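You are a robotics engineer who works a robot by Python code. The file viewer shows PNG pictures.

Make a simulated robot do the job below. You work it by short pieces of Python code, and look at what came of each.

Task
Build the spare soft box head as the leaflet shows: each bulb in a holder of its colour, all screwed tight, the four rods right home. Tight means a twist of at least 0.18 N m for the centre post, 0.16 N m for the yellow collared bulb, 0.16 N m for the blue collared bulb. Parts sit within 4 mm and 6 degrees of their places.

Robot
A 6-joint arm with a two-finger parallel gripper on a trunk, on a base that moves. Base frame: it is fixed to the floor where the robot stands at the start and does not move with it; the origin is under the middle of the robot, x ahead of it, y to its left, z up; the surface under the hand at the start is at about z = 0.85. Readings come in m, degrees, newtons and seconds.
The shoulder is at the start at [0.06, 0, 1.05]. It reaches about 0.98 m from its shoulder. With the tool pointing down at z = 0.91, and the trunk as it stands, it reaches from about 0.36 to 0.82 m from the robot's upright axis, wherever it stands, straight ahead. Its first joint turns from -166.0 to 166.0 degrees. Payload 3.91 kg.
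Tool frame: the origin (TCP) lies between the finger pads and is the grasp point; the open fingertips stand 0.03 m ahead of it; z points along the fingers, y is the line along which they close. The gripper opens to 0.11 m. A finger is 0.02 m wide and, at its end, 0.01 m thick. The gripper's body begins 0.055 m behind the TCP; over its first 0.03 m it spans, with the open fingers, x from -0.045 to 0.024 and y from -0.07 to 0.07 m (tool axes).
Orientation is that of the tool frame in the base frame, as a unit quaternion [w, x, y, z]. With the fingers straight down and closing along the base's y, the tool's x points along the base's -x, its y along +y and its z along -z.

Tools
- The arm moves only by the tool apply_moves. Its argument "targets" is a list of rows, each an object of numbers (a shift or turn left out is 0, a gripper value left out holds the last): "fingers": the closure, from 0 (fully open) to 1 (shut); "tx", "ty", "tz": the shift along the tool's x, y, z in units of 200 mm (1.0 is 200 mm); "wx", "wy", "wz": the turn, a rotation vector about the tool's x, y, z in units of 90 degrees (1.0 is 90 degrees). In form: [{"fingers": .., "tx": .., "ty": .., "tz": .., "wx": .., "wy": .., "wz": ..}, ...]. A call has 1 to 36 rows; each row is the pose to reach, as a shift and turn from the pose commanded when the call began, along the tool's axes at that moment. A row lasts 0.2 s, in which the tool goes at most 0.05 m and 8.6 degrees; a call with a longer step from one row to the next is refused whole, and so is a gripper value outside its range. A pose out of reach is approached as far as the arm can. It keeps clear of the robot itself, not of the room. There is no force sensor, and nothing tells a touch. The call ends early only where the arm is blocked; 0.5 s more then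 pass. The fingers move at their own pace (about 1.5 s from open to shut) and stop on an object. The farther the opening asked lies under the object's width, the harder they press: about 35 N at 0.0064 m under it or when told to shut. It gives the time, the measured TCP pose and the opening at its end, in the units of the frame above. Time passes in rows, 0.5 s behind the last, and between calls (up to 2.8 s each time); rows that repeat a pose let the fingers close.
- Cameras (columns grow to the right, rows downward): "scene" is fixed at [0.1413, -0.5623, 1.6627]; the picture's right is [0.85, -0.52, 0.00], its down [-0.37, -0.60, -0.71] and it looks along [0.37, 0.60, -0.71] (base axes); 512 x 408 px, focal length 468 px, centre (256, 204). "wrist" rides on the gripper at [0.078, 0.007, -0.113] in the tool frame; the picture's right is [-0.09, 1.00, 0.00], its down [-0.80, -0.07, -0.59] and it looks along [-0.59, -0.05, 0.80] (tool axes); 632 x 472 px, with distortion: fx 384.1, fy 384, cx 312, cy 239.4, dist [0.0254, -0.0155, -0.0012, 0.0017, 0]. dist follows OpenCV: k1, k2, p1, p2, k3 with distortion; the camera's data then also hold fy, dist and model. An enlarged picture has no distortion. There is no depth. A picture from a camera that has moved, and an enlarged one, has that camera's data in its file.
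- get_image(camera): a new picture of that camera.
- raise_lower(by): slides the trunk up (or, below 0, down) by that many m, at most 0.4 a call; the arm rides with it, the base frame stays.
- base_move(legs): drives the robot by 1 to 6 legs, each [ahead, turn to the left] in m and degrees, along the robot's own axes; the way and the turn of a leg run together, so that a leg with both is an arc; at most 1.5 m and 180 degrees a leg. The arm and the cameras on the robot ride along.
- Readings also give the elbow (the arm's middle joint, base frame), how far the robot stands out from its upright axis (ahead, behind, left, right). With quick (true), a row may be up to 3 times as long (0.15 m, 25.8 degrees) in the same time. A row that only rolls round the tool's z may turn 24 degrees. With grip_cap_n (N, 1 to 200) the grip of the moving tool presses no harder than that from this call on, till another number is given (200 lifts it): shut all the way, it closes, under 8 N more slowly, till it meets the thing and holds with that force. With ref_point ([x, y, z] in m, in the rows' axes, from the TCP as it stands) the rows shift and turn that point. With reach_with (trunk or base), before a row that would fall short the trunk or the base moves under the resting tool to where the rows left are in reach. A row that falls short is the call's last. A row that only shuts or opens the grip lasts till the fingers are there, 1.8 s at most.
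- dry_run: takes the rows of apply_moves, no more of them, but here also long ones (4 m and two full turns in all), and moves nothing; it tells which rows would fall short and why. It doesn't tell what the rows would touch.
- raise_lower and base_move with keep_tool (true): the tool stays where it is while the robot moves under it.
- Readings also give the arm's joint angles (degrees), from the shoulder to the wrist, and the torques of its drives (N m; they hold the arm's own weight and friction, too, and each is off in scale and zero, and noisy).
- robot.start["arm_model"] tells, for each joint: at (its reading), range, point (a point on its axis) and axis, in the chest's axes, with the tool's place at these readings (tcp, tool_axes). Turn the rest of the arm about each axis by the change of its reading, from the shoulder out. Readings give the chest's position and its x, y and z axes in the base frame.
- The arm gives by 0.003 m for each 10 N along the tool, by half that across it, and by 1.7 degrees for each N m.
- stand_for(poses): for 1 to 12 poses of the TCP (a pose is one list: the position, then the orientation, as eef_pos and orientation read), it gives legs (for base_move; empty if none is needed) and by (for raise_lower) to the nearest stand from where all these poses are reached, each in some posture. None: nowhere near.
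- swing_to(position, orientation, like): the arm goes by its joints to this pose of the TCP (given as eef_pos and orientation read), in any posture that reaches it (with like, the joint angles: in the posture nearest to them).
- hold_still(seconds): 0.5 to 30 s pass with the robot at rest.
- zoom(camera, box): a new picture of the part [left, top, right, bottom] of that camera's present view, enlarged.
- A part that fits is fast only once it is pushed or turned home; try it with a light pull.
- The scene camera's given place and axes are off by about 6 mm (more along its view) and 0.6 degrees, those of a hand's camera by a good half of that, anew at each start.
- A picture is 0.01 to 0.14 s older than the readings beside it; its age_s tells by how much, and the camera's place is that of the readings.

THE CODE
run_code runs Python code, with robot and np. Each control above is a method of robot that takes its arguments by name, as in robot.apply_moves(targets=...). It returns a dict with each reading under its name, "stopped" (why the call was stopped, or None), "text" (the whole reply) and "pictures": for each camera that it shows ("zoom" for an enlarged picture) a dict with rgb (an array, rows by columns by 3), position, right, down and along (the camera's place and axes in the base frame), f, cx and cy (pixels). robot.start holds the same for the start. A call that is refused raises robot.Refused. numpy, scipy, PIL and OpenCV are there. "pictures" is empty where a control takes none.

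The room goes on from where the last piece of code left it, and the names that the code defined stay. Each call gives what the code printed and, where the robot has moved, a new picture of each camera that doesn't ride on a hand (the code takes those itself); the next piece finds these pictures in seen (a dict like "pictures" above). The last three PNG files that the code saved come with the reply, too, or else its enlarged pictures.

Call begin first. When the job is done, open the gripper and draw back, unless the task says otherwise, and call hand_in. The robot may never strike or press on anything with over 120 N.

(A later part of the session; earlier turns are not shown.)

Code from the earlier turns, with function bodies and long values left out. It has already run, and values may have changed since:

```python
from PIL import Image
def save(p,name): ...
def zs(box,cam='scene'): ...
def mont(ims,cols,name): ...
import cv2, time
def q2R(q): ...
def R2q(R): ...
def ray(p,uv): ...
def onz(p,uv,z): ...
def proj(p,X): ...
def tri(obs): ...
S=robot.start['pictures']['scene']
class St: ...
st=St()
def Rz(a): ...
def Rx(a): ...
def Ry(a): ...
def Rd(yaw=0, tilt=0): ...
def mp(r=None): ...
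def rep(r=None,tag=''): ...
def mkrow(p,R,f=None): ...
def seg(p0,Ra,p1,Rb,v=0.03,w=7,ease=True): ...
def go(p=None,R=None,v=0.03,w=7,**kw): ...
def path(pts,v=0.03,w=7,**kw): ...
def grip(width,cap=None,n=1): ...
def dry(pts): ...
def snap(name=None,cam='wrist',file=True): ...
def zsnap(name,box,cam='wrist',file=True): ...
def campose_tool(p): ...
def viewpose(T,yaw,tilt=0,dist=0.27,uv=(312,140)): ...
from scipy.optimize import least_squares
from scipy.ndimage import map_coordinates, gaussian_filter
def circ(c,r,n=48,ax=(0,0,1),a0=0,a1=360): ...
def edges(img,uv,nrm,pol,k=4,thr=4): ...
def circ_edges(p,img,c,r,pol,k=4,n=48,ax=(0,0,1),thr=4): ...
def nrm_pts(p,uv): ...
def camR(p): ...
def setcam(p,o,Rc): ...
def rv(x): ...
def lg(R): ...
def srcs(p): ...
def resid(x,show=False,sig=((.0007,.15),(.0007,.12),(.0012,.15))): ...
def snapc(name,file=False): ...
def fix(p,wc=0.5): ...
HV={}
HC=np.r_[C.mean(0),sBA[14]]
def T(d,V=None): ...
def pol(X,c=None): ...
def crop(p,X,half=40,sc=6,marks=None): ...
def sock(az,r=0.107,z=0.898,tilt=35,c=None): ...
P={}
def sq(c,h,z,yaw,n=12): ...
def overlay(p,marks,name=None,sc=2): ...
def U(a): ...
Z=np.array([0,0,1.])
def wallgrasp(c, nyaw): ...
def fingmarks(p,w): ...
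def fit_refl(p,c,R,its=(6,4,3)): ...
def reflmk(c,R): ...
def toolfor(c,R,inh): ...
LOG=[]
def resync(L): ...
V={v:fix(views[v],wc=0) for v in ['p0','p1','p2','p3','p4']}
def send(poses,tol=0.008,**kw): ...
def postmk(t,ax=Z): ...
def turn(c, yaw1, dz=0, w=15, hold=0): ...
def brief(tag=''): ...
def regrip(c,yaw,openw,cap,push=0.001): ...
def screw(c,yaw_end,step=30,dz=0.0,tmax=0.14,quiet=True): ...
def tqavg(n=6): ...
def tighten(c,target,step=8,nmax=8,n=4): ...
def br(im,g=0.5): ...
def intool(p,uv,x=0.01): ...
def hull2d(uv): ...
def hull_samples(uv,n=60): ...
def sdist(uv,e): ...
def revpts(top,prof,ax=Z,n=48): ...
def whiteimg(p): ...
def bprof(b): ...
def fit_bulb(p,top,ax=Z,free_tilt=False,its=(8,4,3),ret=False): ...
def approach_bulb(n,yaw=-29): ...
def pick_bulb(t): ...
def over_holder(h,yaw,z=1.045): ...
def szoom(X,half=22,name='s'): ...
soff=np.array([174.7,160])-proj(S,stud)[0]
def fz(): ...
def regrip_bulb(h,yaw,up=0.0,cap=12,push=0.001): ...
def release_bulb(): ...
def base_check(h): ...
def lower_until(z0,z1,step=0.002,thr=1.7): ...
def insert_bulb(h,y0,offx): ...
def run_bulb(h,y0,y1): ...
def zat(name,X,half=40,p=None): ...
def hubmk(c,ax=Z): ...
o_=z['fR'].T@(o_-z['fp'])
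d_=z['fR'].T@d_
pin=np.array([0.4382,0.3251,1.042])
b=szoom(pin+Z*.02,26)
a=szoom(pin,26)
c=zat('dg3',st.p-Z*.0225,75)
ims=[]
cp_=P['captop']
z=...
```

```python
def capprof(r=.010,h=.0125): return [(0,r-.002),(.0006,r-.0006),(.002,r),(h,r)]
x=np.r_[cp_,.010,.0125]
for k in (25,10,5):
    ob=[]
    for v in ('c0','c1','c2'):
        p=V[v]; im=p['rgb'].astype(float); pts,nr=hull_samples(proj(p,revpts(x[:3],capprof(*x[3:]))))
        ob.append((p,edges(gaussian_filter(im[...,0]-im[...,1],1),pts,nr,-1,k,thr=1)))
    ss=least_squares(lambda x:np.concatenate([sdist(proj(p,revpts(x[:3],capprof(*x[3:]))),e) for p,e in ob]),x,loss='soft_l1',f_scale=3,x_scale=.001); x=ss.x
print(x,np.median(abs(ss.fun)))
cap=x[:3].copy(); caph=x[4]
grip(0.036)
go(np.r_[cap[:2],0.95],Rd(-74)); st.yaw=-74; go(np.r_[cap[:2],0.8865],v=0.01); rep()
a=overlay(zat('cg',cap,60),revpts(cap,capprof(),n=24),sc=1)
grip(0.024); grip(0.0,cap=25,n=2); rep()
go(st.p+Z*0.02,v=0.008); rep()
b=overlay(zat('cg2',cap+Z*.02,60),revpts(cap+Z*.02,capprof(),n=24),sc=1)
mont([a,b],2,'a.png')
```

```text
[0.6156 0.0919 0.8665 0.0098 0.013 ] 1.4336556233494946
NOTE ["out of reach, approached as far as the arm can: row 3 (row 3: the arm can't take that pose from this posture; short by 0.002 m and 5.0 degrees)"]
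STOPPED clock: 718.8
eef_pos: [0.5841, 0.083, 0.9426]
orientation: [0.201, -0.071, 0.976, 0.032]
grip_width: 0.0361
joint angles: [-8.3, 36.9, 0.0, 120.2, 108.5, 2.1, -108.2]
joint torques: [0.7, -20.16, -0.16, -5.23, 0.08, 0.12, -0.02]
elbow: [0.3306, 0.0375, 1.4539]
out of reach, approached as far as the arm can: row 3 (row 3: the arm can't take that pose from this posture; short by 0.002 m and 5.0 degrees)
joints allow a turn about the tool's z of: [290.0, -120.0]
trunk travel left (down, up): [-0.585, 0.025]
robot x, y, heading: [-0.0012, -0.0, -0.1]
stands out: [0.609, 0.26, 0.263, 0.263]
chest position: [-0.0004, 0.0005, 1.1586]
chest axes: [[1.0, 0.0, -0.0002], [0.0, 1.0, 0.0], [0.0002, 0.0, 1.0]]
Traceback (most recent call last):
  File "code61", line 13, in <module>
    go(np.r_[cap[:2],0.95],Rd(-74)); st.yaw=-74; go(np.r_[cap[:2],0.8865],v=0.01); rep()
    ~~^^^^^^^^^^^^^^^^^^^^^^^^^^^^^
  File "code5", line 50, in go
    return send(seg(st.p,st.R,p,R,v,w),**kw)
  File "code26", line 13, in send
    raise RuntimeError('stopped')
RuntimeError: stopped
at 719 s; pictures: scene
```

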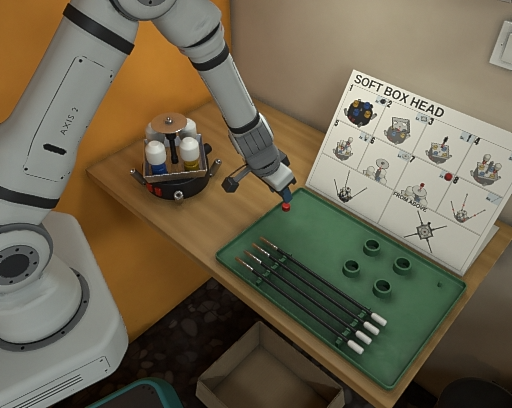

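```python
print(st.p,st.R)
dry([(st.p+Z*0.1,st.R)])
dry([(st.p+Z*0.1,st.R),(st.p+Z*.1,Rd(16))])
dry([(st.p+Z*.05,Rd(16))])
```

```text
[0.5841 0.083  0.9426] [[-0.909  -0.1516  0.3882]
 [-0.1258  0.9879  0.0911]
 [-0.3973  0.034  -0.9171]]
would fall short: row 1 (row 1: the arm can't take that pose from this posture; short by 0.094 m and 0.0 degrees; another posture of the arm reaches the last pose; with reach_with the robot looks for a place from which the rows are in reach)
would fall short: row 1, 2 (row 1: the arm can't take that pose from this posture; short by 0.094 m and 0.0 degrees; another posture of the arm reaches the last pose; with reach_with the robot looks for a place from which the rows are in reach)
would fall short: row 1 (row 1: the arm can't take that pose from this posture; short by 0.05 m and 24.0 degrees; another posture of the arm reaches the last pose; with reach_with the robot looks for a place from which the rows are in reach)
at 719 s; pictures: scene
```

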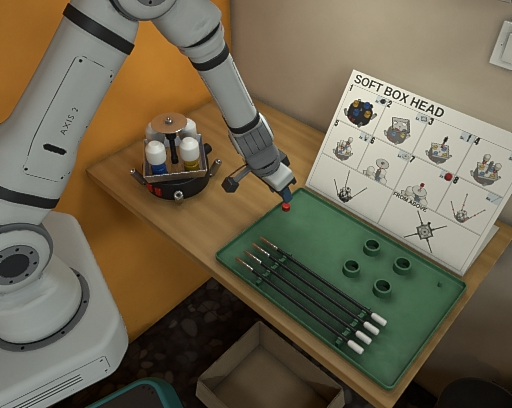

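```python
AM=robot.start['arm_model']
def FK(q,chest=None,full=False):
    chest=np.array(st.last['chest position'] if chest is None else chest)
    R=np.eye(3);t=np.zeros(3);pts=[]
    for i in range(7):
        ax=np.array(AM['axis'][i]);pt=np.array(AM['point'][i]); pts.append(R@pt+t+chest)
        if np.linalg.norm(ax)<.5: continue
        Ri=rv(ax/np.linalg.norm(ax)*np.radians(q[i]-AM['at'][i]))
        t=t+R@(pt-Ri@pt); R=R@Ri
    p=R@np.array(AM['tcp'])+t+chest; Rt=R@np.array(AM['tool_axes']).T
    return (p,Rt,np.array(pts)) if full else (p,Rt)
def IK(p,R,q0,chest=None):
    idx=[0,1,3,4,5,6]
    def f(x):
        q=np.zeros(7);q[idx]=x; a,B=FK(q,chest); return np.r_[(a-p)*1000,np.degrees(lg(B@R.T))*3]
    s_=least_squares(f,np.array(q0,float)[idx]); q=np.zeros(7);q[idx]=s_.x; return q,float(np.linalg.norm(s_.fun))
q0=np.array(st.last['joint angles']); print(FK(q0)[0],st.p)
tgt=np.array([0.59,0.085,1.02]); q1,e=IK(tgt,Rd(16),[-9,35,0,95,0,45,-7]); print(q1,e)
for k in np.linspace(0,1,7): print(FK(q0+(q1-q0)*k)[0])
```

```text
[0.5841 0.0842 0.9422] [0.5841 0.083  0.9426]
[ -9.048   34.1819   0.     102.557   -0.0089  43.2665  -6.9396] 6.935557376096763e-14
[0.5841 0.0842 0.9422]
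[0.6046 0.1135 0.9618]
[0.6101 0.1371 0.9779]
[0.6049 0.1486 0.9893]
[0.5956 0.1439 0.9975]
[0.5888 0.1219 1.006 ]
[0.59  0.085 1.02 ]
at 719 s; pictures: none, as the robot has not moved
```

```python
def swing(p,R,like):
    r=robot.swing_to(position=[float(a) for a in p],orientation=R2q(R),like=[float(a) for a in like]); st.last=r
    if r['stopped']: print(r['text']); st.p,st.R=mp(r); raise RuntimeError('stopped')
    st.p,st.R=np.array(p,float),np.array(R); LOG.clear(); rep()
swing(tgt,Rd(16),q1); st.yaw=16
turn(st.p,-74,w=20); rep()
go(np.r_[cap[:2],0.98],Rd(-74)); rep(); go(np.r_[cap[:2],0.94],Rd(-74)); rep(); go(np.r_[cap[:2],0.915],Rd(-74)); rep()
print(np.round(np.mean([m-cp for cp,cR,m,mR in LOG],0)*1000,2),np.degrees(np.mean([lg(mR@cR.T) for cp,cR,m,mR in LOG],0)))
go(np.r_[cap[:2],0.8865],v=0.01); rep()
overlay(zat('cg',cap,60),revpts(cap,capprof(),n=24),'a.png',sc=1);
```

```text
t722 p [0.5908 0.0849 1.0197] dp(mm) [ 0.8 -0.1 -0.3] dR [-0.02  0.11 -0.02] g 0.0361 j [-9.1, 34.3, 0.0, 102.5, -0.1, 43.3, -6.8] tq [0.32, -21.38, -0.08, -7.14, -0.12, 0.03, 0.07] 
 t723 p [0.5908 0.0847 1.0202] dp(mm) [ 0.8 -0.3  0.2] dR [-0.23 -0.11  0.1 ] g 0.0361 j [-9.2, 34.1, 0.0, 102.7, -0.4, 43.1, 83.4] tq [0.87, -21.9, 0.09, -6.68, 0.02, -0.11, 0.0] 
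 t724 p [0.6152 0.0933 0.9781] dp(mm) [-0.4  1.4 -1.9] dR [-0.25  0.05  0.26] g 0.0361 j [-9.6, 40.8, 0.0, 97.9, -0.4, 41.3, 83.7] tq [1.17, -23.63, -0.24, -6.56, -0.02, -0.14, -0.02] 
 t725 p [0.6155 0.0929 0.939 ] dp(mm) [-0.1  1.  -1. ] dR [-0.16 -0.02  0.26] g 0.0361 j [-9.6, 44.8, 0.0, 97.9, -0.4, 37.3, 83.7] tq [0.7, -24.73, -0.12, -5.98, -0.06, -0.12, 0.03] 
 t726 p [0.6157 0.0927 0.914 ] dp(mm) [ 0.1  0.8 -1. ] dR [-0.16 -0.02  0.26] g 0.0361 j [-9.5, 47.5, 0.0, 97.5, -0.4, 34.9, 83.7] tq [0.67, -24.23, -0.02, -5.95, -0.01, -0.14, 0.02] 
[ 0.11  0.74 -0.93] [-0.2006 -0.0282  0.2201]
 t727 p [0.616  0.0913 0.8878] dp(mm) [ 0.4 -0.6  1.3] dR [-0.25  0.05  0.26] g 0.0361 j [-9.5, 50.6, 0.0, 97.1, -0.5, 32.3, 83.7] tq [1.0, -24.74, -0.09, -5.98, -0.04, -0.09, -0.01]
at 727 s; pictures: scene, a.png
```

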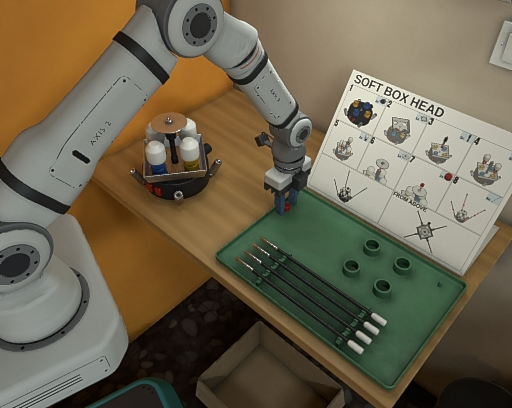

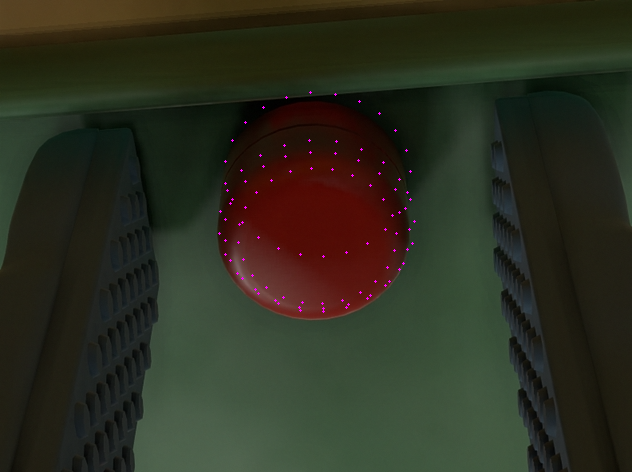

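```python
resync(LOG[-4:]); go(np.r_[cap[:2]-[0,.0003],0.8865],Rd(-74)); rep()
grip(0.024); grip(0.0,cap=25,n=2); rep()
go(st.p+Z*0.02,v=0.008); rep()
path([(np.r_[st.p[:2],1.13],None),(np.r_[pin[:2],1.13],Rd(-17)),(np.r_[pin[:2],1.095],Rd(-17))],v=0.025); st.yaw=-17; rep()
a=szoom(pin+Z*.015,15); turn(pin,163,w=20); rep(); b=szoom(pin+Z*.015,15)
c=zat('cg3',st.p-Z*.035,60)
mont([a['rgb'],b['rgb'],overlay(c,np.vstack([revpts(c['fp']+c['fR'][:,2]*.020,capprof(),n=24),circ(pin,.003,12)]),sc=1)],3,'a.png')
print(np.round(np.mean([m-cp for cp,cR,m,mR in LOG],0)*1000,2),np.degrees(np.mean([lg(mR@cR.T) for cp,cR,m,mR in LOG],0)))
```

```text
resync [-0.2062  0.0119  0.2602] [ 0.0076  0.5106 -0.6497]
 t728 p [0.6162 0.0899 0.8872] dp(mm) [ 0.6 -1.7  0.7] dR [ 0.16  0.02 -0.15] g 0.0361 j [-9.2, 50.5, 0.0, 97.1, 0.3, 32.4, 83.1] tq [1.23, -25.25, 0.0, -5.51, -0.07, -0.08, -0.01] 
 t730 p [0.6162 0.0901 0.8873] dp(mm) [ 0.6 -1.5  0.8] dR [ 0.16  0.02 -0.15] g 0.019 j [-9.2, 50.6, 0.0, 97.0, 0.3, 32.5, 83.1] tq [0.76, -24.32, -0.18, -5.69, -0.02, -0.13, -0.01] 
 t731 p [0.6162 0.0913 0.9084] dp(mm) [ 0.6 -0.3  1.9] dR [ 0.16  0.02 -0.15] g 0.019 j [-9.2, 48.3, 0.0, 97.5, 0.3, 34.3, 83.1] tq [0.93, -24.1, 0.01, -6.16, 0.01, -0.07, 0.01] 
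 t737 p [0.4392 0.3248 1.0966] dp(mm) [ 1.  -0.3  1.6] dR [ 0.31 -0.28 -0.49] g 0.019 j [-40.6, 23.1, 0.0, 107.3, 0.1, 49.2, 57.9] tq [1.03, -17.88, -0.07, -7.35, -0.04, -0.11, 0.0] 
 t739 p [0.4385 0.3236 1.0963] dp(mm) [ 0.3 -1.5  1.3] dR [ 0.03  0.23 -0.61] g 0.019 j [-40.4, 23.2, 0.0, 107.1, 0.2, 49.8, -122.2] tq [1.03, -18.62, -0.01, -7.36, -0.02, -0.14, 0.06] 
[ 0.61 -1.12  1.22] [ 0.1637  0.0066 -0.2845]
at 739 s; pictures: scene, a.png
```

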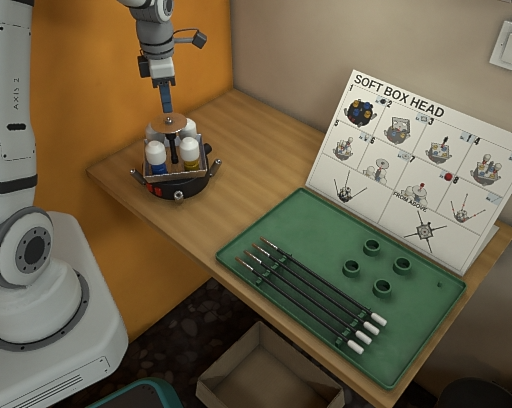

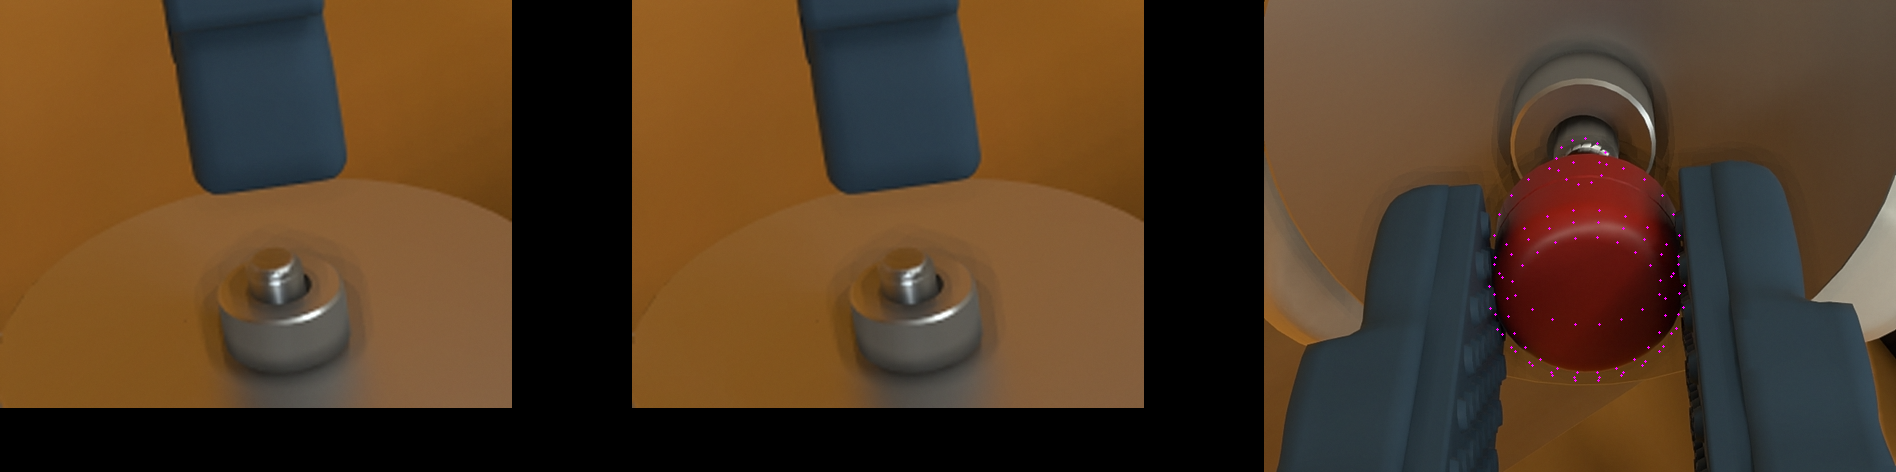

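```python
G=rv(np.radians([-0.2062,0.0119,0.2602])); p0=np.array([0.6156,0.0919,0.8865]); tG=p0+np.array([0.0076,0.5106,-0.6497])/1000-G@p0
st.p,st.R=G.T@(st.p-tG),G.T@st.R; LOG.clear()
go(np.r_[pin[:2],1.088],Rd(163)); rep()
print(lower_until(1.080,1.069,step=0.0012,thr=2.2)); brief()
a=szoom(pin+Z*.005,15); c=zat('cg3',st.p-Z*.035,60); mont([a['rgb'],c['rgb']],2,'a.png')
```

```text
t740 p [0.4378 0.3248 1.0882] dp(mm) [-0.4 -0.3  0.2] dR [0.02 0.11 0.09] g 0.019 j [-40.6, 23.9, 0.0, 107.6, 0.2, 48.6, -122.6] tq [0.49, -18.83, 0.01, -7.09, -0.03, -0.11, 0.08] 
 yaw 163 z 1.0815 (cmd 1.0800) dxy [0.7 0.3] dyaw 0.09 g 0.019 j7 -122.6 tq [0.68, -17.94, -0.15, -6.92, -0.06, -0.1, 0.0]
[(1.0788, 0.4, -18.51, -7.12), (1.0776, 1.1, -18.18, -7.47), (1.0764, -0.4, -18.37, -7.0), (1.0752, 0.4, -18.57, -7.12), (1.074, 1.1, -17.89, -7.33), (1.0728, 2.0, -17.12, -6.79), (1.0716, -0.3, -18.33, -7.38), (1.0704, 0.0, -18.03, -7.37), (1.0692, 1.0, -16.92, -6.89), (1.069, 1.2, -15.48, -6.37)]
True
 yaw 163 z 1.0702 (cmd 1.0690) dxy [-0.2 -0.4] dyaw 0.09 g 0.019 j7 -122.8 tq [1.9, -15.48, -0.03, -6.37, -0.59, -0.48, 0.09]
at 745 s; pictures: scene, a.png
```

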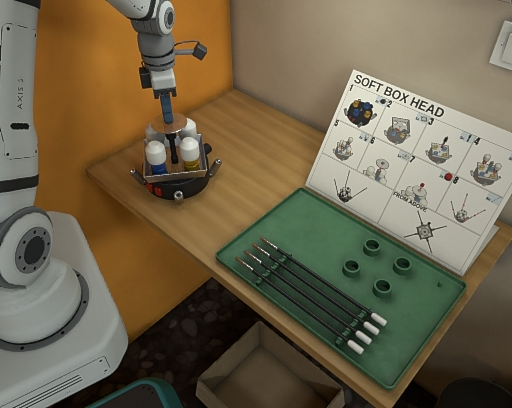

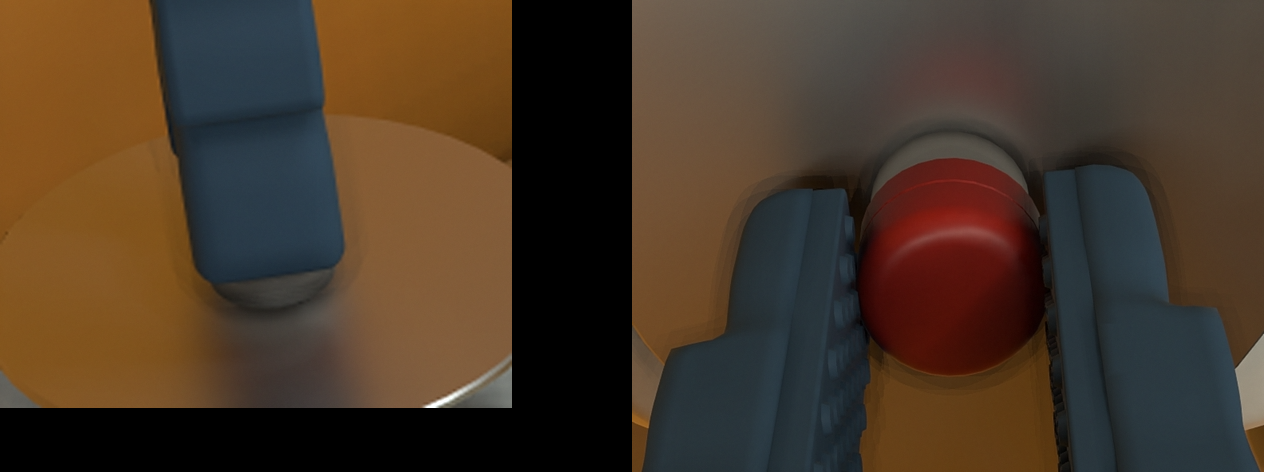

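```python
go(np.r_[st.p[:2],1.0665]); brief()
go(np.r_[st.p[:2],1.0703]); brief()
grip(0.026); grip(0.0,cap=1.5,n=3); robot.hold_still(seconds=1.0); brief()
for k in range(4):
    go(st.p+Z*0.0015); brief()
c=zat('cg3',st.p-Z*.035,60)
grip(0.04,cap=25); go(st.p+Z*0.04,v=0.015)
a=szoom(pin+Z*.0,15); mont([a['rgb'],c['rgb']],2,'a.png')
```

```text
yaw 163 z 1.0702 (cmd 1.0665) dxy [-0.3 -0.5] dyaw 0.09 g 0.019 j7 -122.7 tq [1.84, -13.08, -0.07, -4.98, -0.6, -0.57, 0.06]
 yaw 163 z 1.0703 (cmd 1.0703) dxy [-0.4 -0.4] dyaw 0.09 g 0.019 j7 -122.7 tq [2.25, -17.82, -0.07, -7.14, -0.47, -0.37, -0.01]
 yaw 163 z 1.0708 (cmd 1.0703) dxy [1.7 0.1] dyaw 0.09 g 0.0196 j7 -122.3 tq [0.73, -19.02, 0.07, -7.06, 0.06, -0.19, -0.01]
 yaw 163 z 1.0708 (cmd 1.0718) dxy [1.6 0.2] dyaw 0.09 g 0.0197 j7 -122.1 tq [-0.27, -21.48, 0.04, -8.11, 0.36, 0.1, 0.01]
 yaw 163 z 1.0712 (cmd 1.0733) dxy [-0.2 -0.2] dyaw 0.09 g 0.0197 j7 -122.1 tq [0.85, -20.97, 0.01, -8.9, 0.11, -0.23, -0.01]
 yaw 163 z 1.0735 (cmd 1.0748) dxy [0.5 0. ] dyaw 0.09 g 0.0197 j7 -122.2 tq [0.77, -21.1, -0.12, -8.99, -0.04, -0.14, 0.02]
 yaw 163 z 1.0753 (cmd 1.0763) dxy [ 0.8 -0.6] dyaw 0.09 g 0.0197 j7 -122.2 tq [0.81, -21.4, -0.03, -9.02, 0.01, -0.12, 0.01]
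at 754 s; pictures: scene, a.png
```

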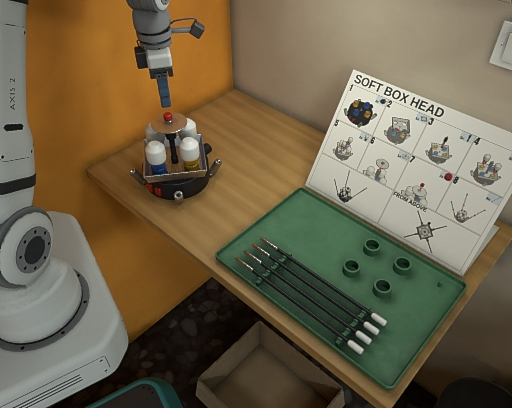

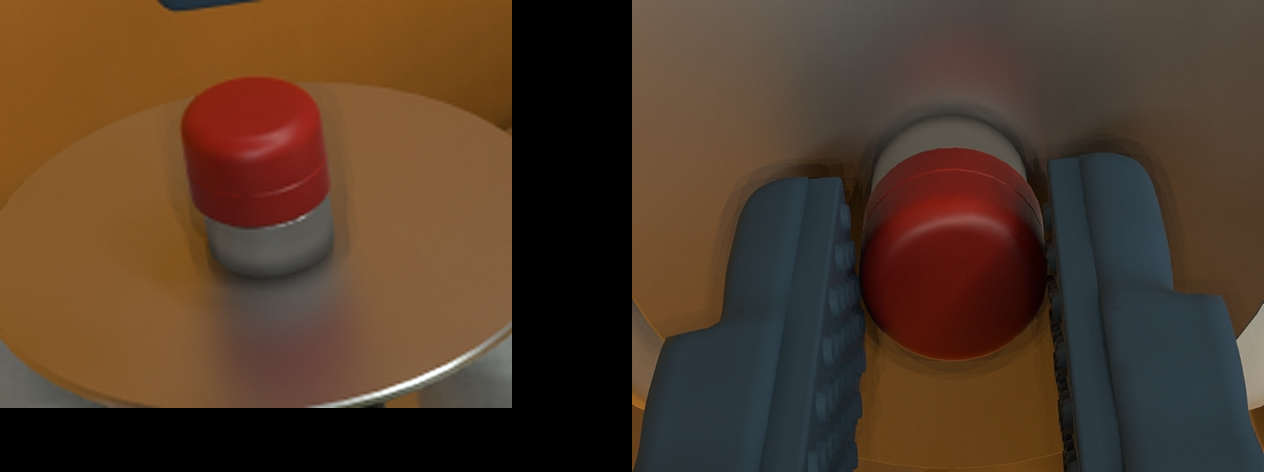

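```python
a=szoom(pin,20)
ims=[a['rgb']]
for k,(yaw,tilt) in enumerate(((163,0),(100,-15))):
    p_,R_=viewpose(pin,yaw,tilt,0.21,(312,140)); go(p_,R_); rep()
    z=zat('e%d'%k,pin,40); ims.append(overlay(z,np.vstack([revpts(np.r_[pin[:2],1.0495],capprof(),n=24),circ(np.r_[pin[:2],1.0275],.009,24)]),sc=1))
mont(ims,3,'a.png')
overlay(V['e1_f'],np.vstack([circ(np.r_[pin[:2],1.0268],.0419,48),sq(HC,.0725,.936,68.9)]),'b.png');
```

```text
t755 p [0.4394 0.3263 1.126 ] dp(mm) [1.  1.4 0.7] dR [-0.24 -0.08  0.09] g 0.04 j [-40.8, 20.9, 0.0, 105.2, -0.3, 53.9, -122.1] tq [0.68, -17.31, -0.05, -7.92, -0.05, -0.03, 0.02] 
 t757 p [0.4432 0.3033 1.1229] dp(mm) [ 1.3 -0.3  0.5] dR [-0.01  0.19 -0.24] g 0.04 j [-32.7, 17.6, 0.0, 112.3, 19.6, 45.9, -80.3] tq [1.31, -15.76, -0.07, -7.87, 0.07, -0.18, -0.01]
at 757 s; pictures: scene, a.png, b.png
```

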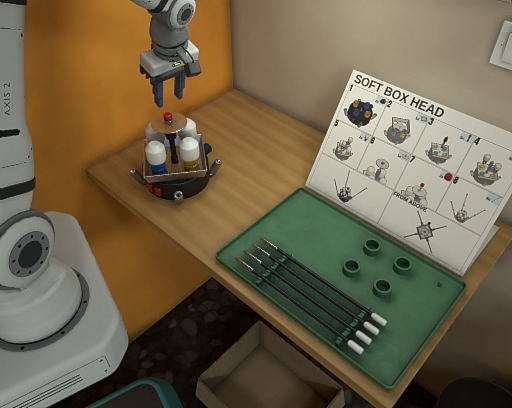

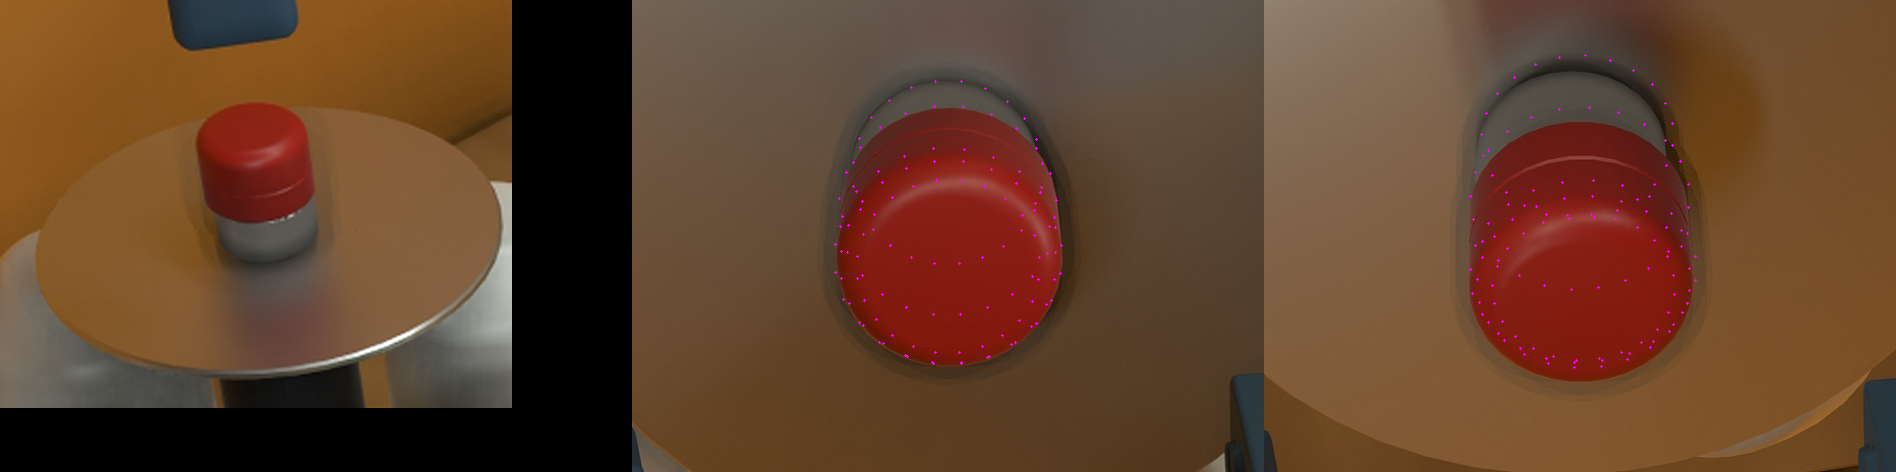

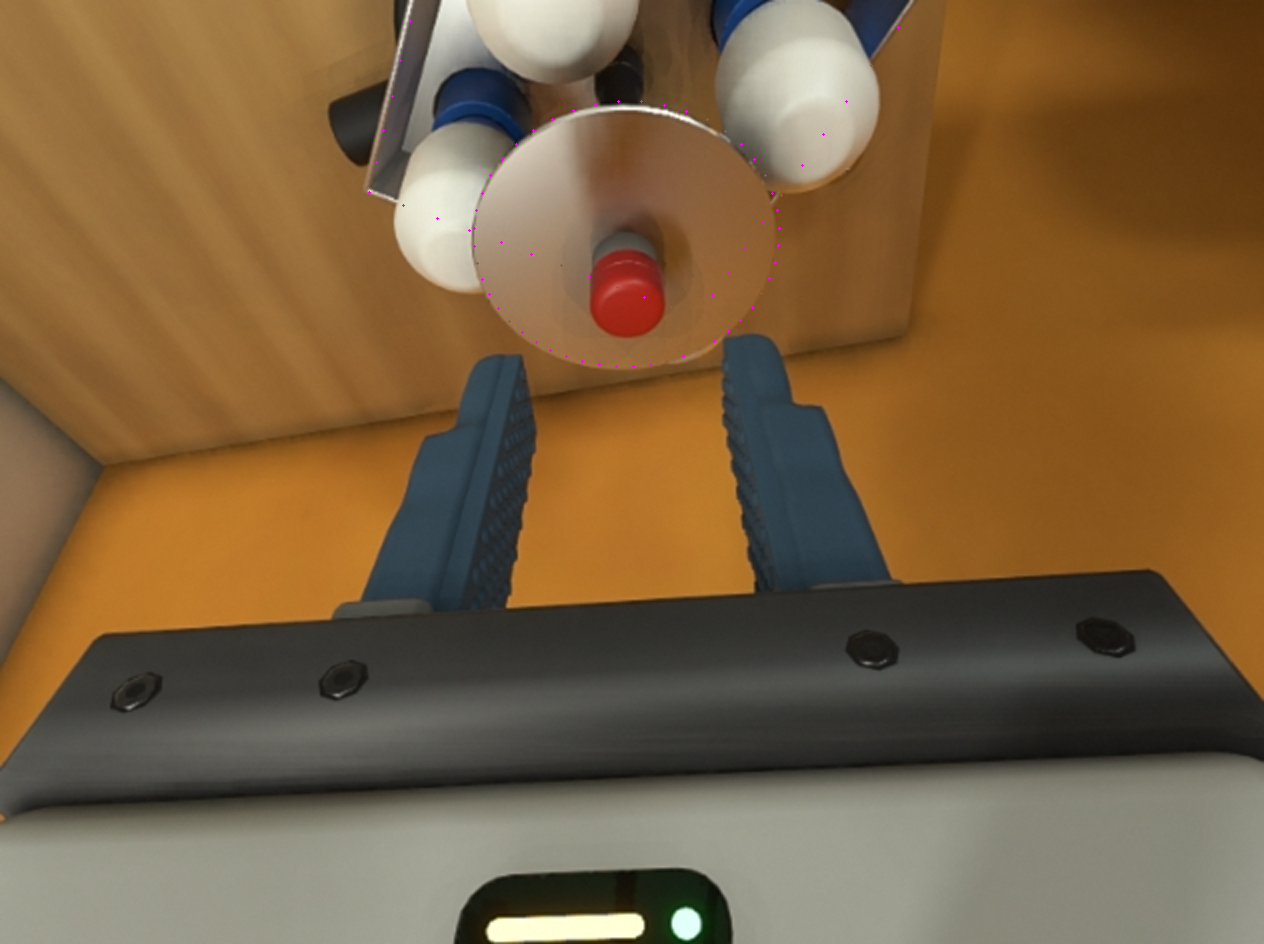

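```python
p=V['e1_f']
for uv in [(455,167),(51.5,232),(250,201)]:
    X=onz(p,uv,0.85); print(X,(X-HC)@U(105.9),(X-HC)@U(15.9))
p=HV['h14']
for uv in [(394,0),(425,150),(456,285)]:
    X=onz(p,uv,0.85); print(X,(X-HC)@U(105.9),(X-HC)@U(15.9))
a=zsnap('s',[130,125,220,205],'scene',file=False)
ims=[a['rgb']]
# socket views
for k,(az,yaw,tilt) in enumerate([(-111.1,-21,0),(-111.1,69,0),(-21.1,159,0),(-21.1,69,0),(158.9,-21,0),(158.9,69,0)]):
    m,ax=sock(az); p_,R_=viewpose(m,yaw,tilt,0.32,(312,100)); print(az,p_,IK(p_,R_,[-40,20,0,100,0,50,40-yaw])[0])
save(a,'a.png')
```

```text
[0.2461 0.4948 0.85  ] 0.2155706989231905 -0.1382035557246282
[0.7802 0.6471 0.85  ] 0.21574574292716672 0.41723489196065927
[0.4975 0.5676 0.85  ] 0.21675982090946883 0.12357742449787067
[0.4026 0.5463 0.85  ] 0.22218409815824539 0.026483926759736032
[0.5457 0.5851 0.85  ] 0.22036215028041803 0.1747221953142817
[0.7533 0.6446 0.85  ] 0.22072337492677524 0.3907077459836806
-111.1 [0.388  0.2311 1.0934] [-35.2711  12.0134   0.     124.9329  -0.0089  43.0592  56.2836]
-111.1 [0.3939 0.214  1.0934] [-32.7435  11.4675   0.     125.7097  -0.009   42.8282 -36.244 ]
-21.1 [0.5493 0.2812 1.0934] [ -29.9425   31.2949    0.       94.0787   -0.0084   54.6318 -129.0461]
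-21.1 [0.5323 0.2753 1.0934] [-30.2984  29.0906   0.      97.8884  -0.0085  53.0264 -38.6901]
158.9 [0.3267 0.3694 1.0934] [-54.2972  18.3774   0.     115.4354  -0.0088  46.1926  75.3094]
158.9 [0.3326 0.3524 1.0934] [-52.3834  17.1952   0.     117.2581  -0.0088  45.5521 -16.6044]
at 757 s; pictures: a.png
```

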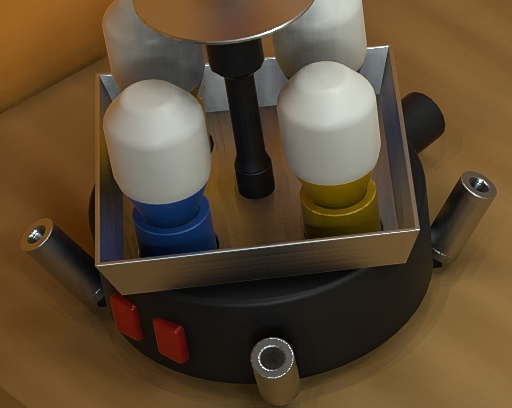

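```python
a=zsnap('wc',[195,0,275,130],'scene',file=False); save(a,'a.png')
go(np.r_[HC[:2]+[0.06,-0.02],1.16],Rd(60,-15)); st.yaw=60; rep()
w1=fix(snapc('w1')); 
go(np.r_[HC[:2]+[-0.02,0.04],1.16],Rd(30,-20)); rep()
w2=fix(snapc('w2'))
mont([w1['rgb'],w2['rgb']],2,'b.png')
```

```text
t759 p [0.5001 0.3058 1.1606] dp(mm) [2.1 0.5 0.6] dR [-0.03 -0.02  0.06] g 0.04 j [-32.2, 17.6, 0.0, 105.6, 10.0, 44.0, -34.2] tq [0.91, -16.52, -0.01, -8.31, 0.0, -0.31, 0.04] 
 t761 p [0.4174 0.3657 1.1593] dp(mm) [-0.6  0.4 -0.7] dR [ 0.04 -0.14  0.01] g 0.04 j [-48.1, 12.6, 0.0, 113.8, -10.8, 34.9, 25.8] tq [1.12, -14.59, 0.05, -8.47, -0.05, -0.38, 0.0]
at 761 s; pictures: scene, a.png, b.png
```

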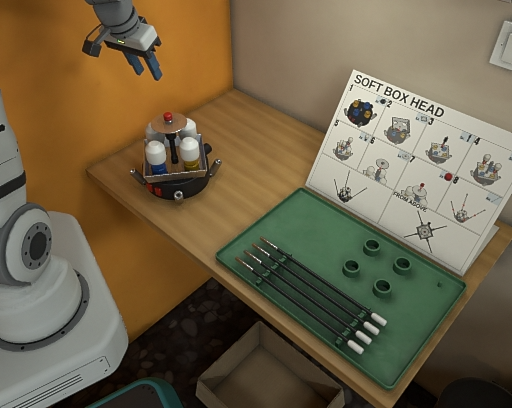

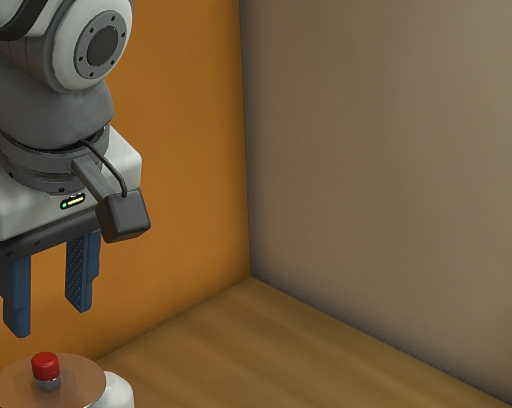

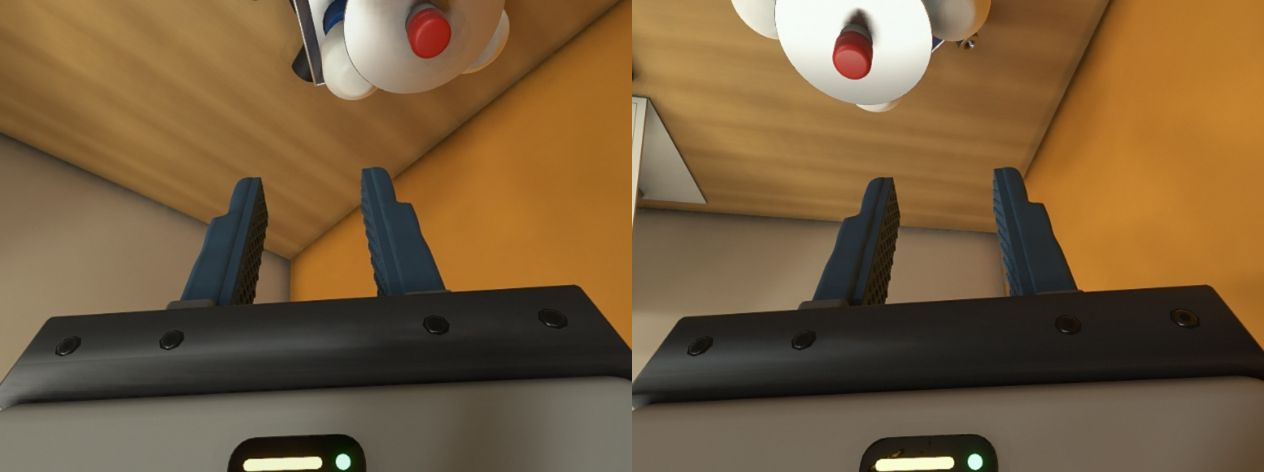

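```python
go([0.37,0.33,1.15],Rd(60)); turn(st.p,150,w=20); rep()
go([0.33,0.36,1.13],Rd(150)); rep()
w3=fix(snapc('w3')); 
Image.fromarray(cv2.resize(br(w3['rgb'],.6),None,fx=2,fy=2,interpolation=cv2.INTER_CUBIC)).save('a.png')
```

```text
t765 p [0.3712 0.3302 1.1496] dp(mm) [ 1.2  0.2 -0.4] dR [0.2  0.3  0.34] g 0.04 j [-46.6, 13.6, 0.0, 112.0, 0.2, 54.6, -103.8] tq [0.43, -14.47, -0.03, -8.16, -0.14, 0.0, 0.02] 
 t766 p [0.3312 0.3579 1.1292] dp(mm) [ 1.2 -2.1 -0.8] dR [-0.   0.   0.2] g 0.04 j [-52.9, 14.6, 0.0, 114.0, 0.2, 51.4, -97.3] tq [1.07, -15.57, 0.08, -7.34, 0.02, -0.1, -0.02]
at 766 s; pictures: scene, a.png
```

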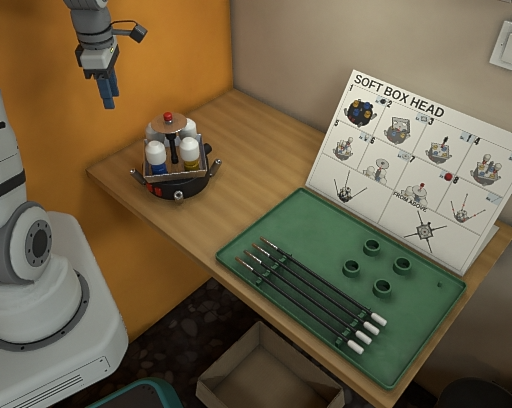

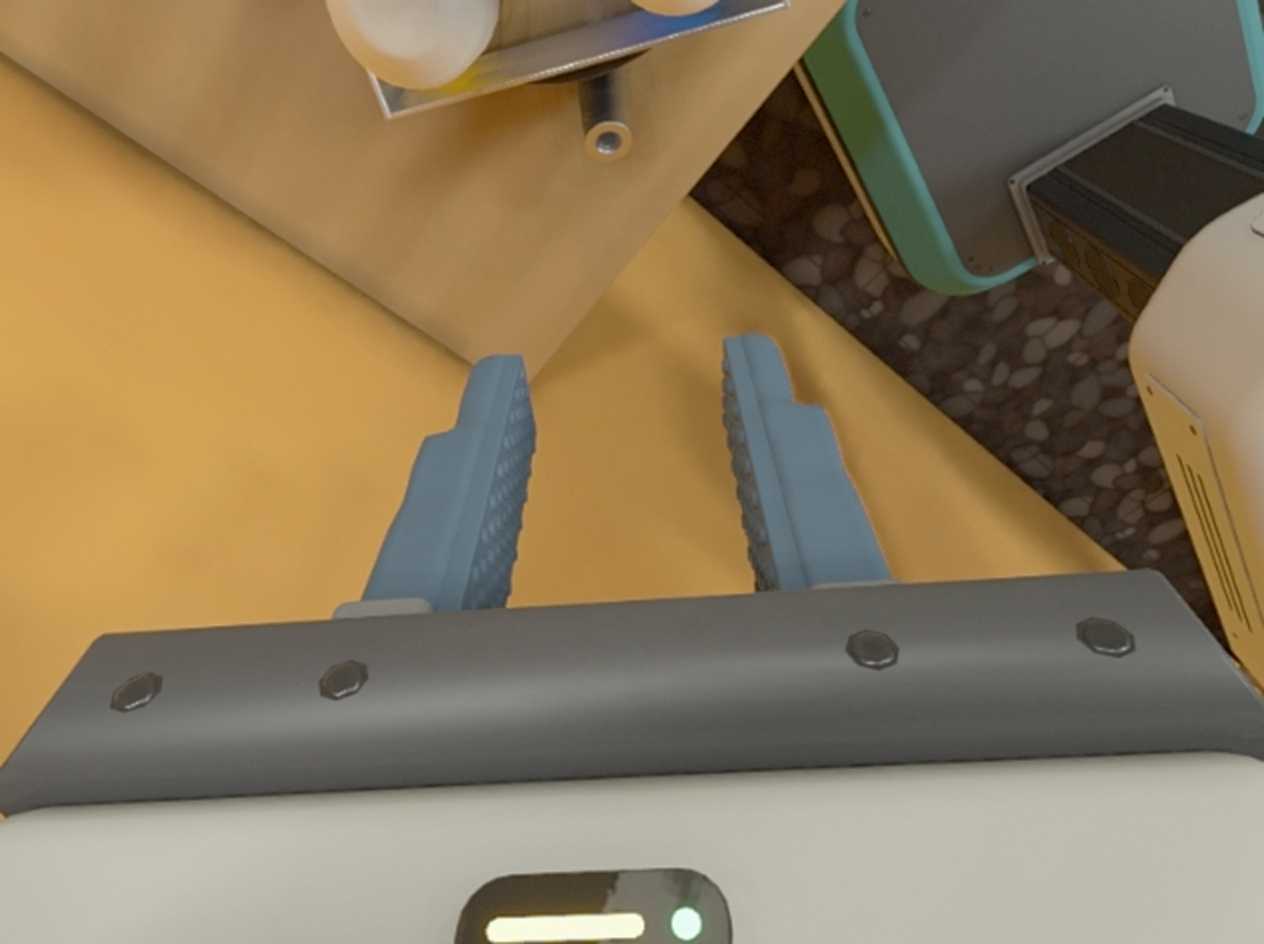

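```python
for uv in [(690,197),(900,378),(1127,569)]:
    X=onz(w3,((uv[0]-.5)/2,(uv[1]-.5)/2),0.0); print('floor',X,(X-HC)@U(105.9))
for uv in [(0,52),(250,217),(480,356)]:
    X=onz(w3,((uv[0]-.5)/2,(uv[1]-.5)/2),0.85); print('table',X,(X-HC)@U(105.9))
for uv in [(137,334),(205,285)]:
    X=onz(S,np.array(uv)-soff,0); print('scene floor',X,(X-HC)@U(105.9))
st.yaw=150
go([0.40,0.25,1.15],Rd(150)); turn(st.p,16,w=20)
RC=np.array([0.513,-0.135,0.865]); ims=[]
for k,(yaw,tilt,dist,uv) in enumerate([(16,10,0.36,(312,90)),(16,-12,0.36,(312,100)),(196,5,0.36,(312,95))]):
    p_,R_=viewpose(RC,yaw,tilt,dist,uv); print(p_,IK(p_,R_,[15,20,0,100,0,50,-15-yaw])[0])
    if k<2: go(p_,R_); rep(); V['t%d'%k]=fix(snapc('t%d'%k)); ims.append(V['t%d'%k]['rgb'])
mont(ims,2,'a.png')
```

```text
floor [0.0412 0.4413 0.    ] 0.2202739262905983
floor [-0.4519  0.3021 -0.    ] 0.22144199530953984
floor [-1.1757  0.0936  0.    ] 0.21920056039660152
table [0.5151 0.5717 0.85  ] 0.21588139740373902
table [0.4034 0.5396 0.85  ] 0.21553777126613027
table [0.2787 0.4967 0.85  ] 0.20847098601568104
scene floor [0.2313 0.5093 0.    ] 0.23357286764835736
scene floor [0.5681 0.5806 0.    ] 0.20986957556949318
[ 0.5367 -0.1268  1.1002] [ 12.9139  26.0894   0.     102.293   -5.5421  60.5127 -25.8028]
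 t774 p [ 0.5373 -0.1279  1.0999] dp(mm) [ 0.6 -1.1 -0.3] dR [ 0.15 -0.13  0.02] g 0.04 j [13.0, 26.1, 0.0, 102.2, -5.4, 60.5, -26.1] tq [0.46, -19.47, -0.03, -7.18, -0.22, 0.06, 0.04] 
[ 0.4431 -0.1529  1.0886] [ 25.7601  10.47     0.     129.0527  14.9817  32.3623 -53.8641]
 t775 p [ 0.4427 -0.1538  1.089 ] dp(mm) [-0.4 -0.9  0.4] dR [-0.11  0.28  0.06] g 0.04 j [25.7, 10.6, 0.0, 128.7, 14.6, 32.7, -53.6] tq [0.24, -13.13, 0.02, -6.83, -0.01, -0.16, 0.05] 
[ 0.513  -0.1368  1.1007] [  17.9934   18.0541    0.      114.6572    4.0712   43.2175 -216.8557]
at 775 s; pictures: scene, a.png
```

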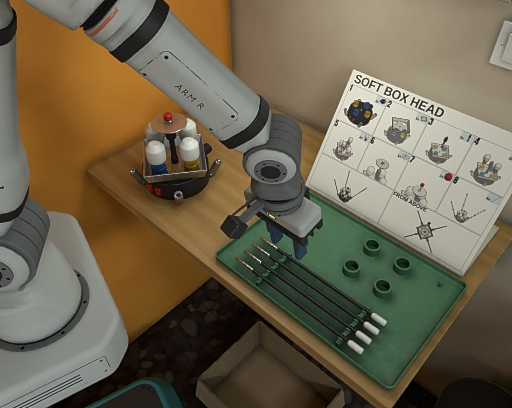

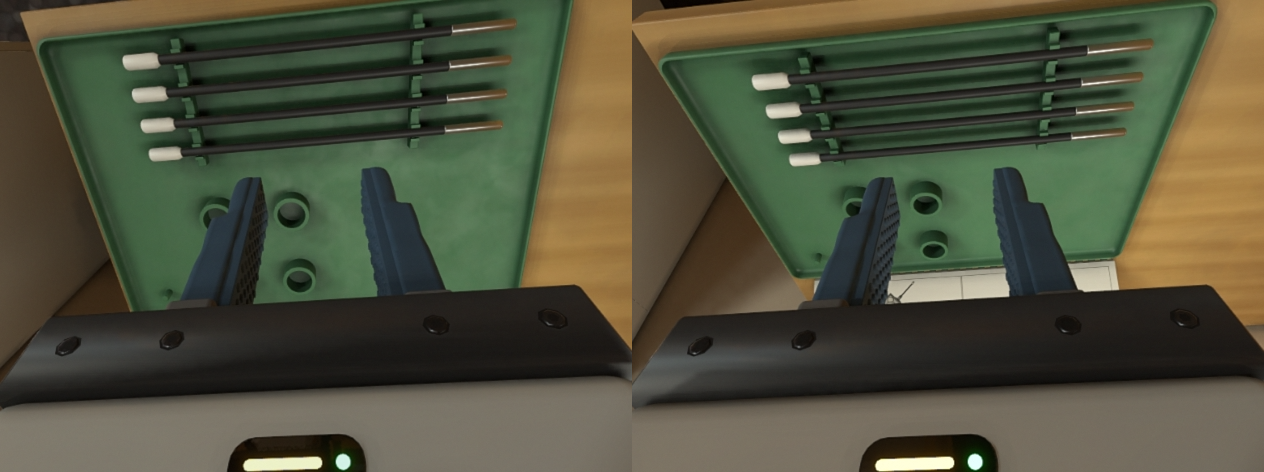

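```python
tips=[{'t0':(516,22.5),'t1':(521,43.5)},{'t0':(511,59.5),'t1':(511,76)},{'t0':(506,93),'t1':(502,105.5)},{'t0':(501,123.5),'t1':(494,131)}]
ends=[{'t0':(123,63),'t1':(120,82)},{'t0':(132,95.5),'t1':(134,111)},{'t0':(141,126.5),'t1':(146,137.5)},{'t0':(149,155),'t1':(157,161)}]
rods=[]
for a,b in zip(tips,ends):
    A=onz(V['t0'],a['t0'],.865);B=onz(V['t0'],b['t0'],.865); print(T(a,V),T(b,V),np.linalg.norm(T(a,V)[0]-T(b,V)[0])); rods.append([T(a,V)[0],T(b,V)[0]])
rods=np.array(rods); ct=rods[:,0].mean(0)-U(105.9)*0.03; ce=rods[:,1].mean(0)+U(105.9)*0.02
ims=[]
for nm,c in (('ta',ct),('te',ce)):
    for k,(yaw,tilt) in enumerate([(16,15),(-40,0),(100,0)] if nm=='ta' else [(100,0),(16,15),(-60,0)]):
        p_,R_=viewpose(c,yaw,tilt,0.27,(312,100)); go(p_,R_); z=zat('%s%d'%(nm,k),c,75); ims.append(z['rgb']); rep()
mont(ims,3,'a.png')
```

```text
(array([0.4332, 0.0121, 0.8706]), array([0.4, 0.4])) (array([ 0.5218, -0.297 ,  0.8677]), array([0., 0.])) 0.32155640518180284
(array([0.4584, 0.0201, 0.8688]), array([0.4, 0.4])) (array([ 0.5463, -0.2895,  0.8688]), array([0.2, 0.2])) 0.3218441327888286
(array([0.4833, 0.0265, 0.8699]), array([0.6, 0.6])) (array([ 0.5714, -0.282 ,  0.8698]), array([0.1, 0.1])) 0.32077007028509463
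(array([0.5075, 0.0326, 0.8705]), array([0.9, 0.9])) (array([ 0.5957, -0.2743,  0.8714]), array([0.1, 0.1])) 0.3193531465869747
 t777 p [0.518  0.0041 1.0132] dp(mm) [ 1.1 -0.6  1.2] dR [0.26 0.   0.08] g 0.04 j [-2.1, 32.7, 0.0, 108.7, -4.2, 53.3, -11.1] tq [0.57, -19.8, -0.2, -6.61, 0.0, 0.27, -0.04] 
 t780 p [ 0.4797 -0.0078  1.0166] dp(mm) [-0.2 -0.7 -0.8] dR [-0.25 -0.03  0.01] g 0.04 j [0.8, 22.6, 0.0, 124.8, -0.4, 32.5, 39.5] tq [0.68, -15.65, -0.08, -6.12, -0.08, 0.06, -0.03] 
 t785 p [ 0.4799 -0.005   1.0183] dp(mm) [ 1.2 -0.4  0.9] dR [ 0.15  0.18 -0.18] g 0.04 j [0.6, 22.5, 0.0, 124.8, 0.2, 32.8, -100.7] tq [1.05, -16.41, -0.04, -5.81, -0.03, 0.03, 0.07] 
 t787 p [ 0.5534 -0.2653  1.0161] dp(mm) [ 0.2 -0.3 -0.7] dR [ 0.15  0.18 -0.34] g 0.04 j [28.2, 37.2, 0.0, 97.7, 0.1, 45.4, -128.1] tq [0.3, -22.81, -0.11, -6.84, -0.15, -0.12, 0.09] 
 t791 p [ 0.5929 -0.2558  1.0109] dp(mm) [ 1.5 -0.1 -0.5] dR [-0.22  0.05  0.02] g 0.04 j [22.4, 46.5, 0.0, 81.6, -10.6, 64.2, -32.8] tq [0.43, -25.65, 0.11, -7.3, -0.28, 0.17, 0.01] 
 t794 p [ 0.5551 -0.268   1.0177] dp(mm) [ 1.2 -0.2  0.9] dR [-0.06 -0.1  -0.16] g 0.04 j [28.4, 37.2, 0.0, 97.3, -0.1, 45.4, 31.7] tq [0.52, -23.08, -0.17, -7.05, -0.04, -0.08, 0.02]
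at 794 s; pictures: scene, a.png
```

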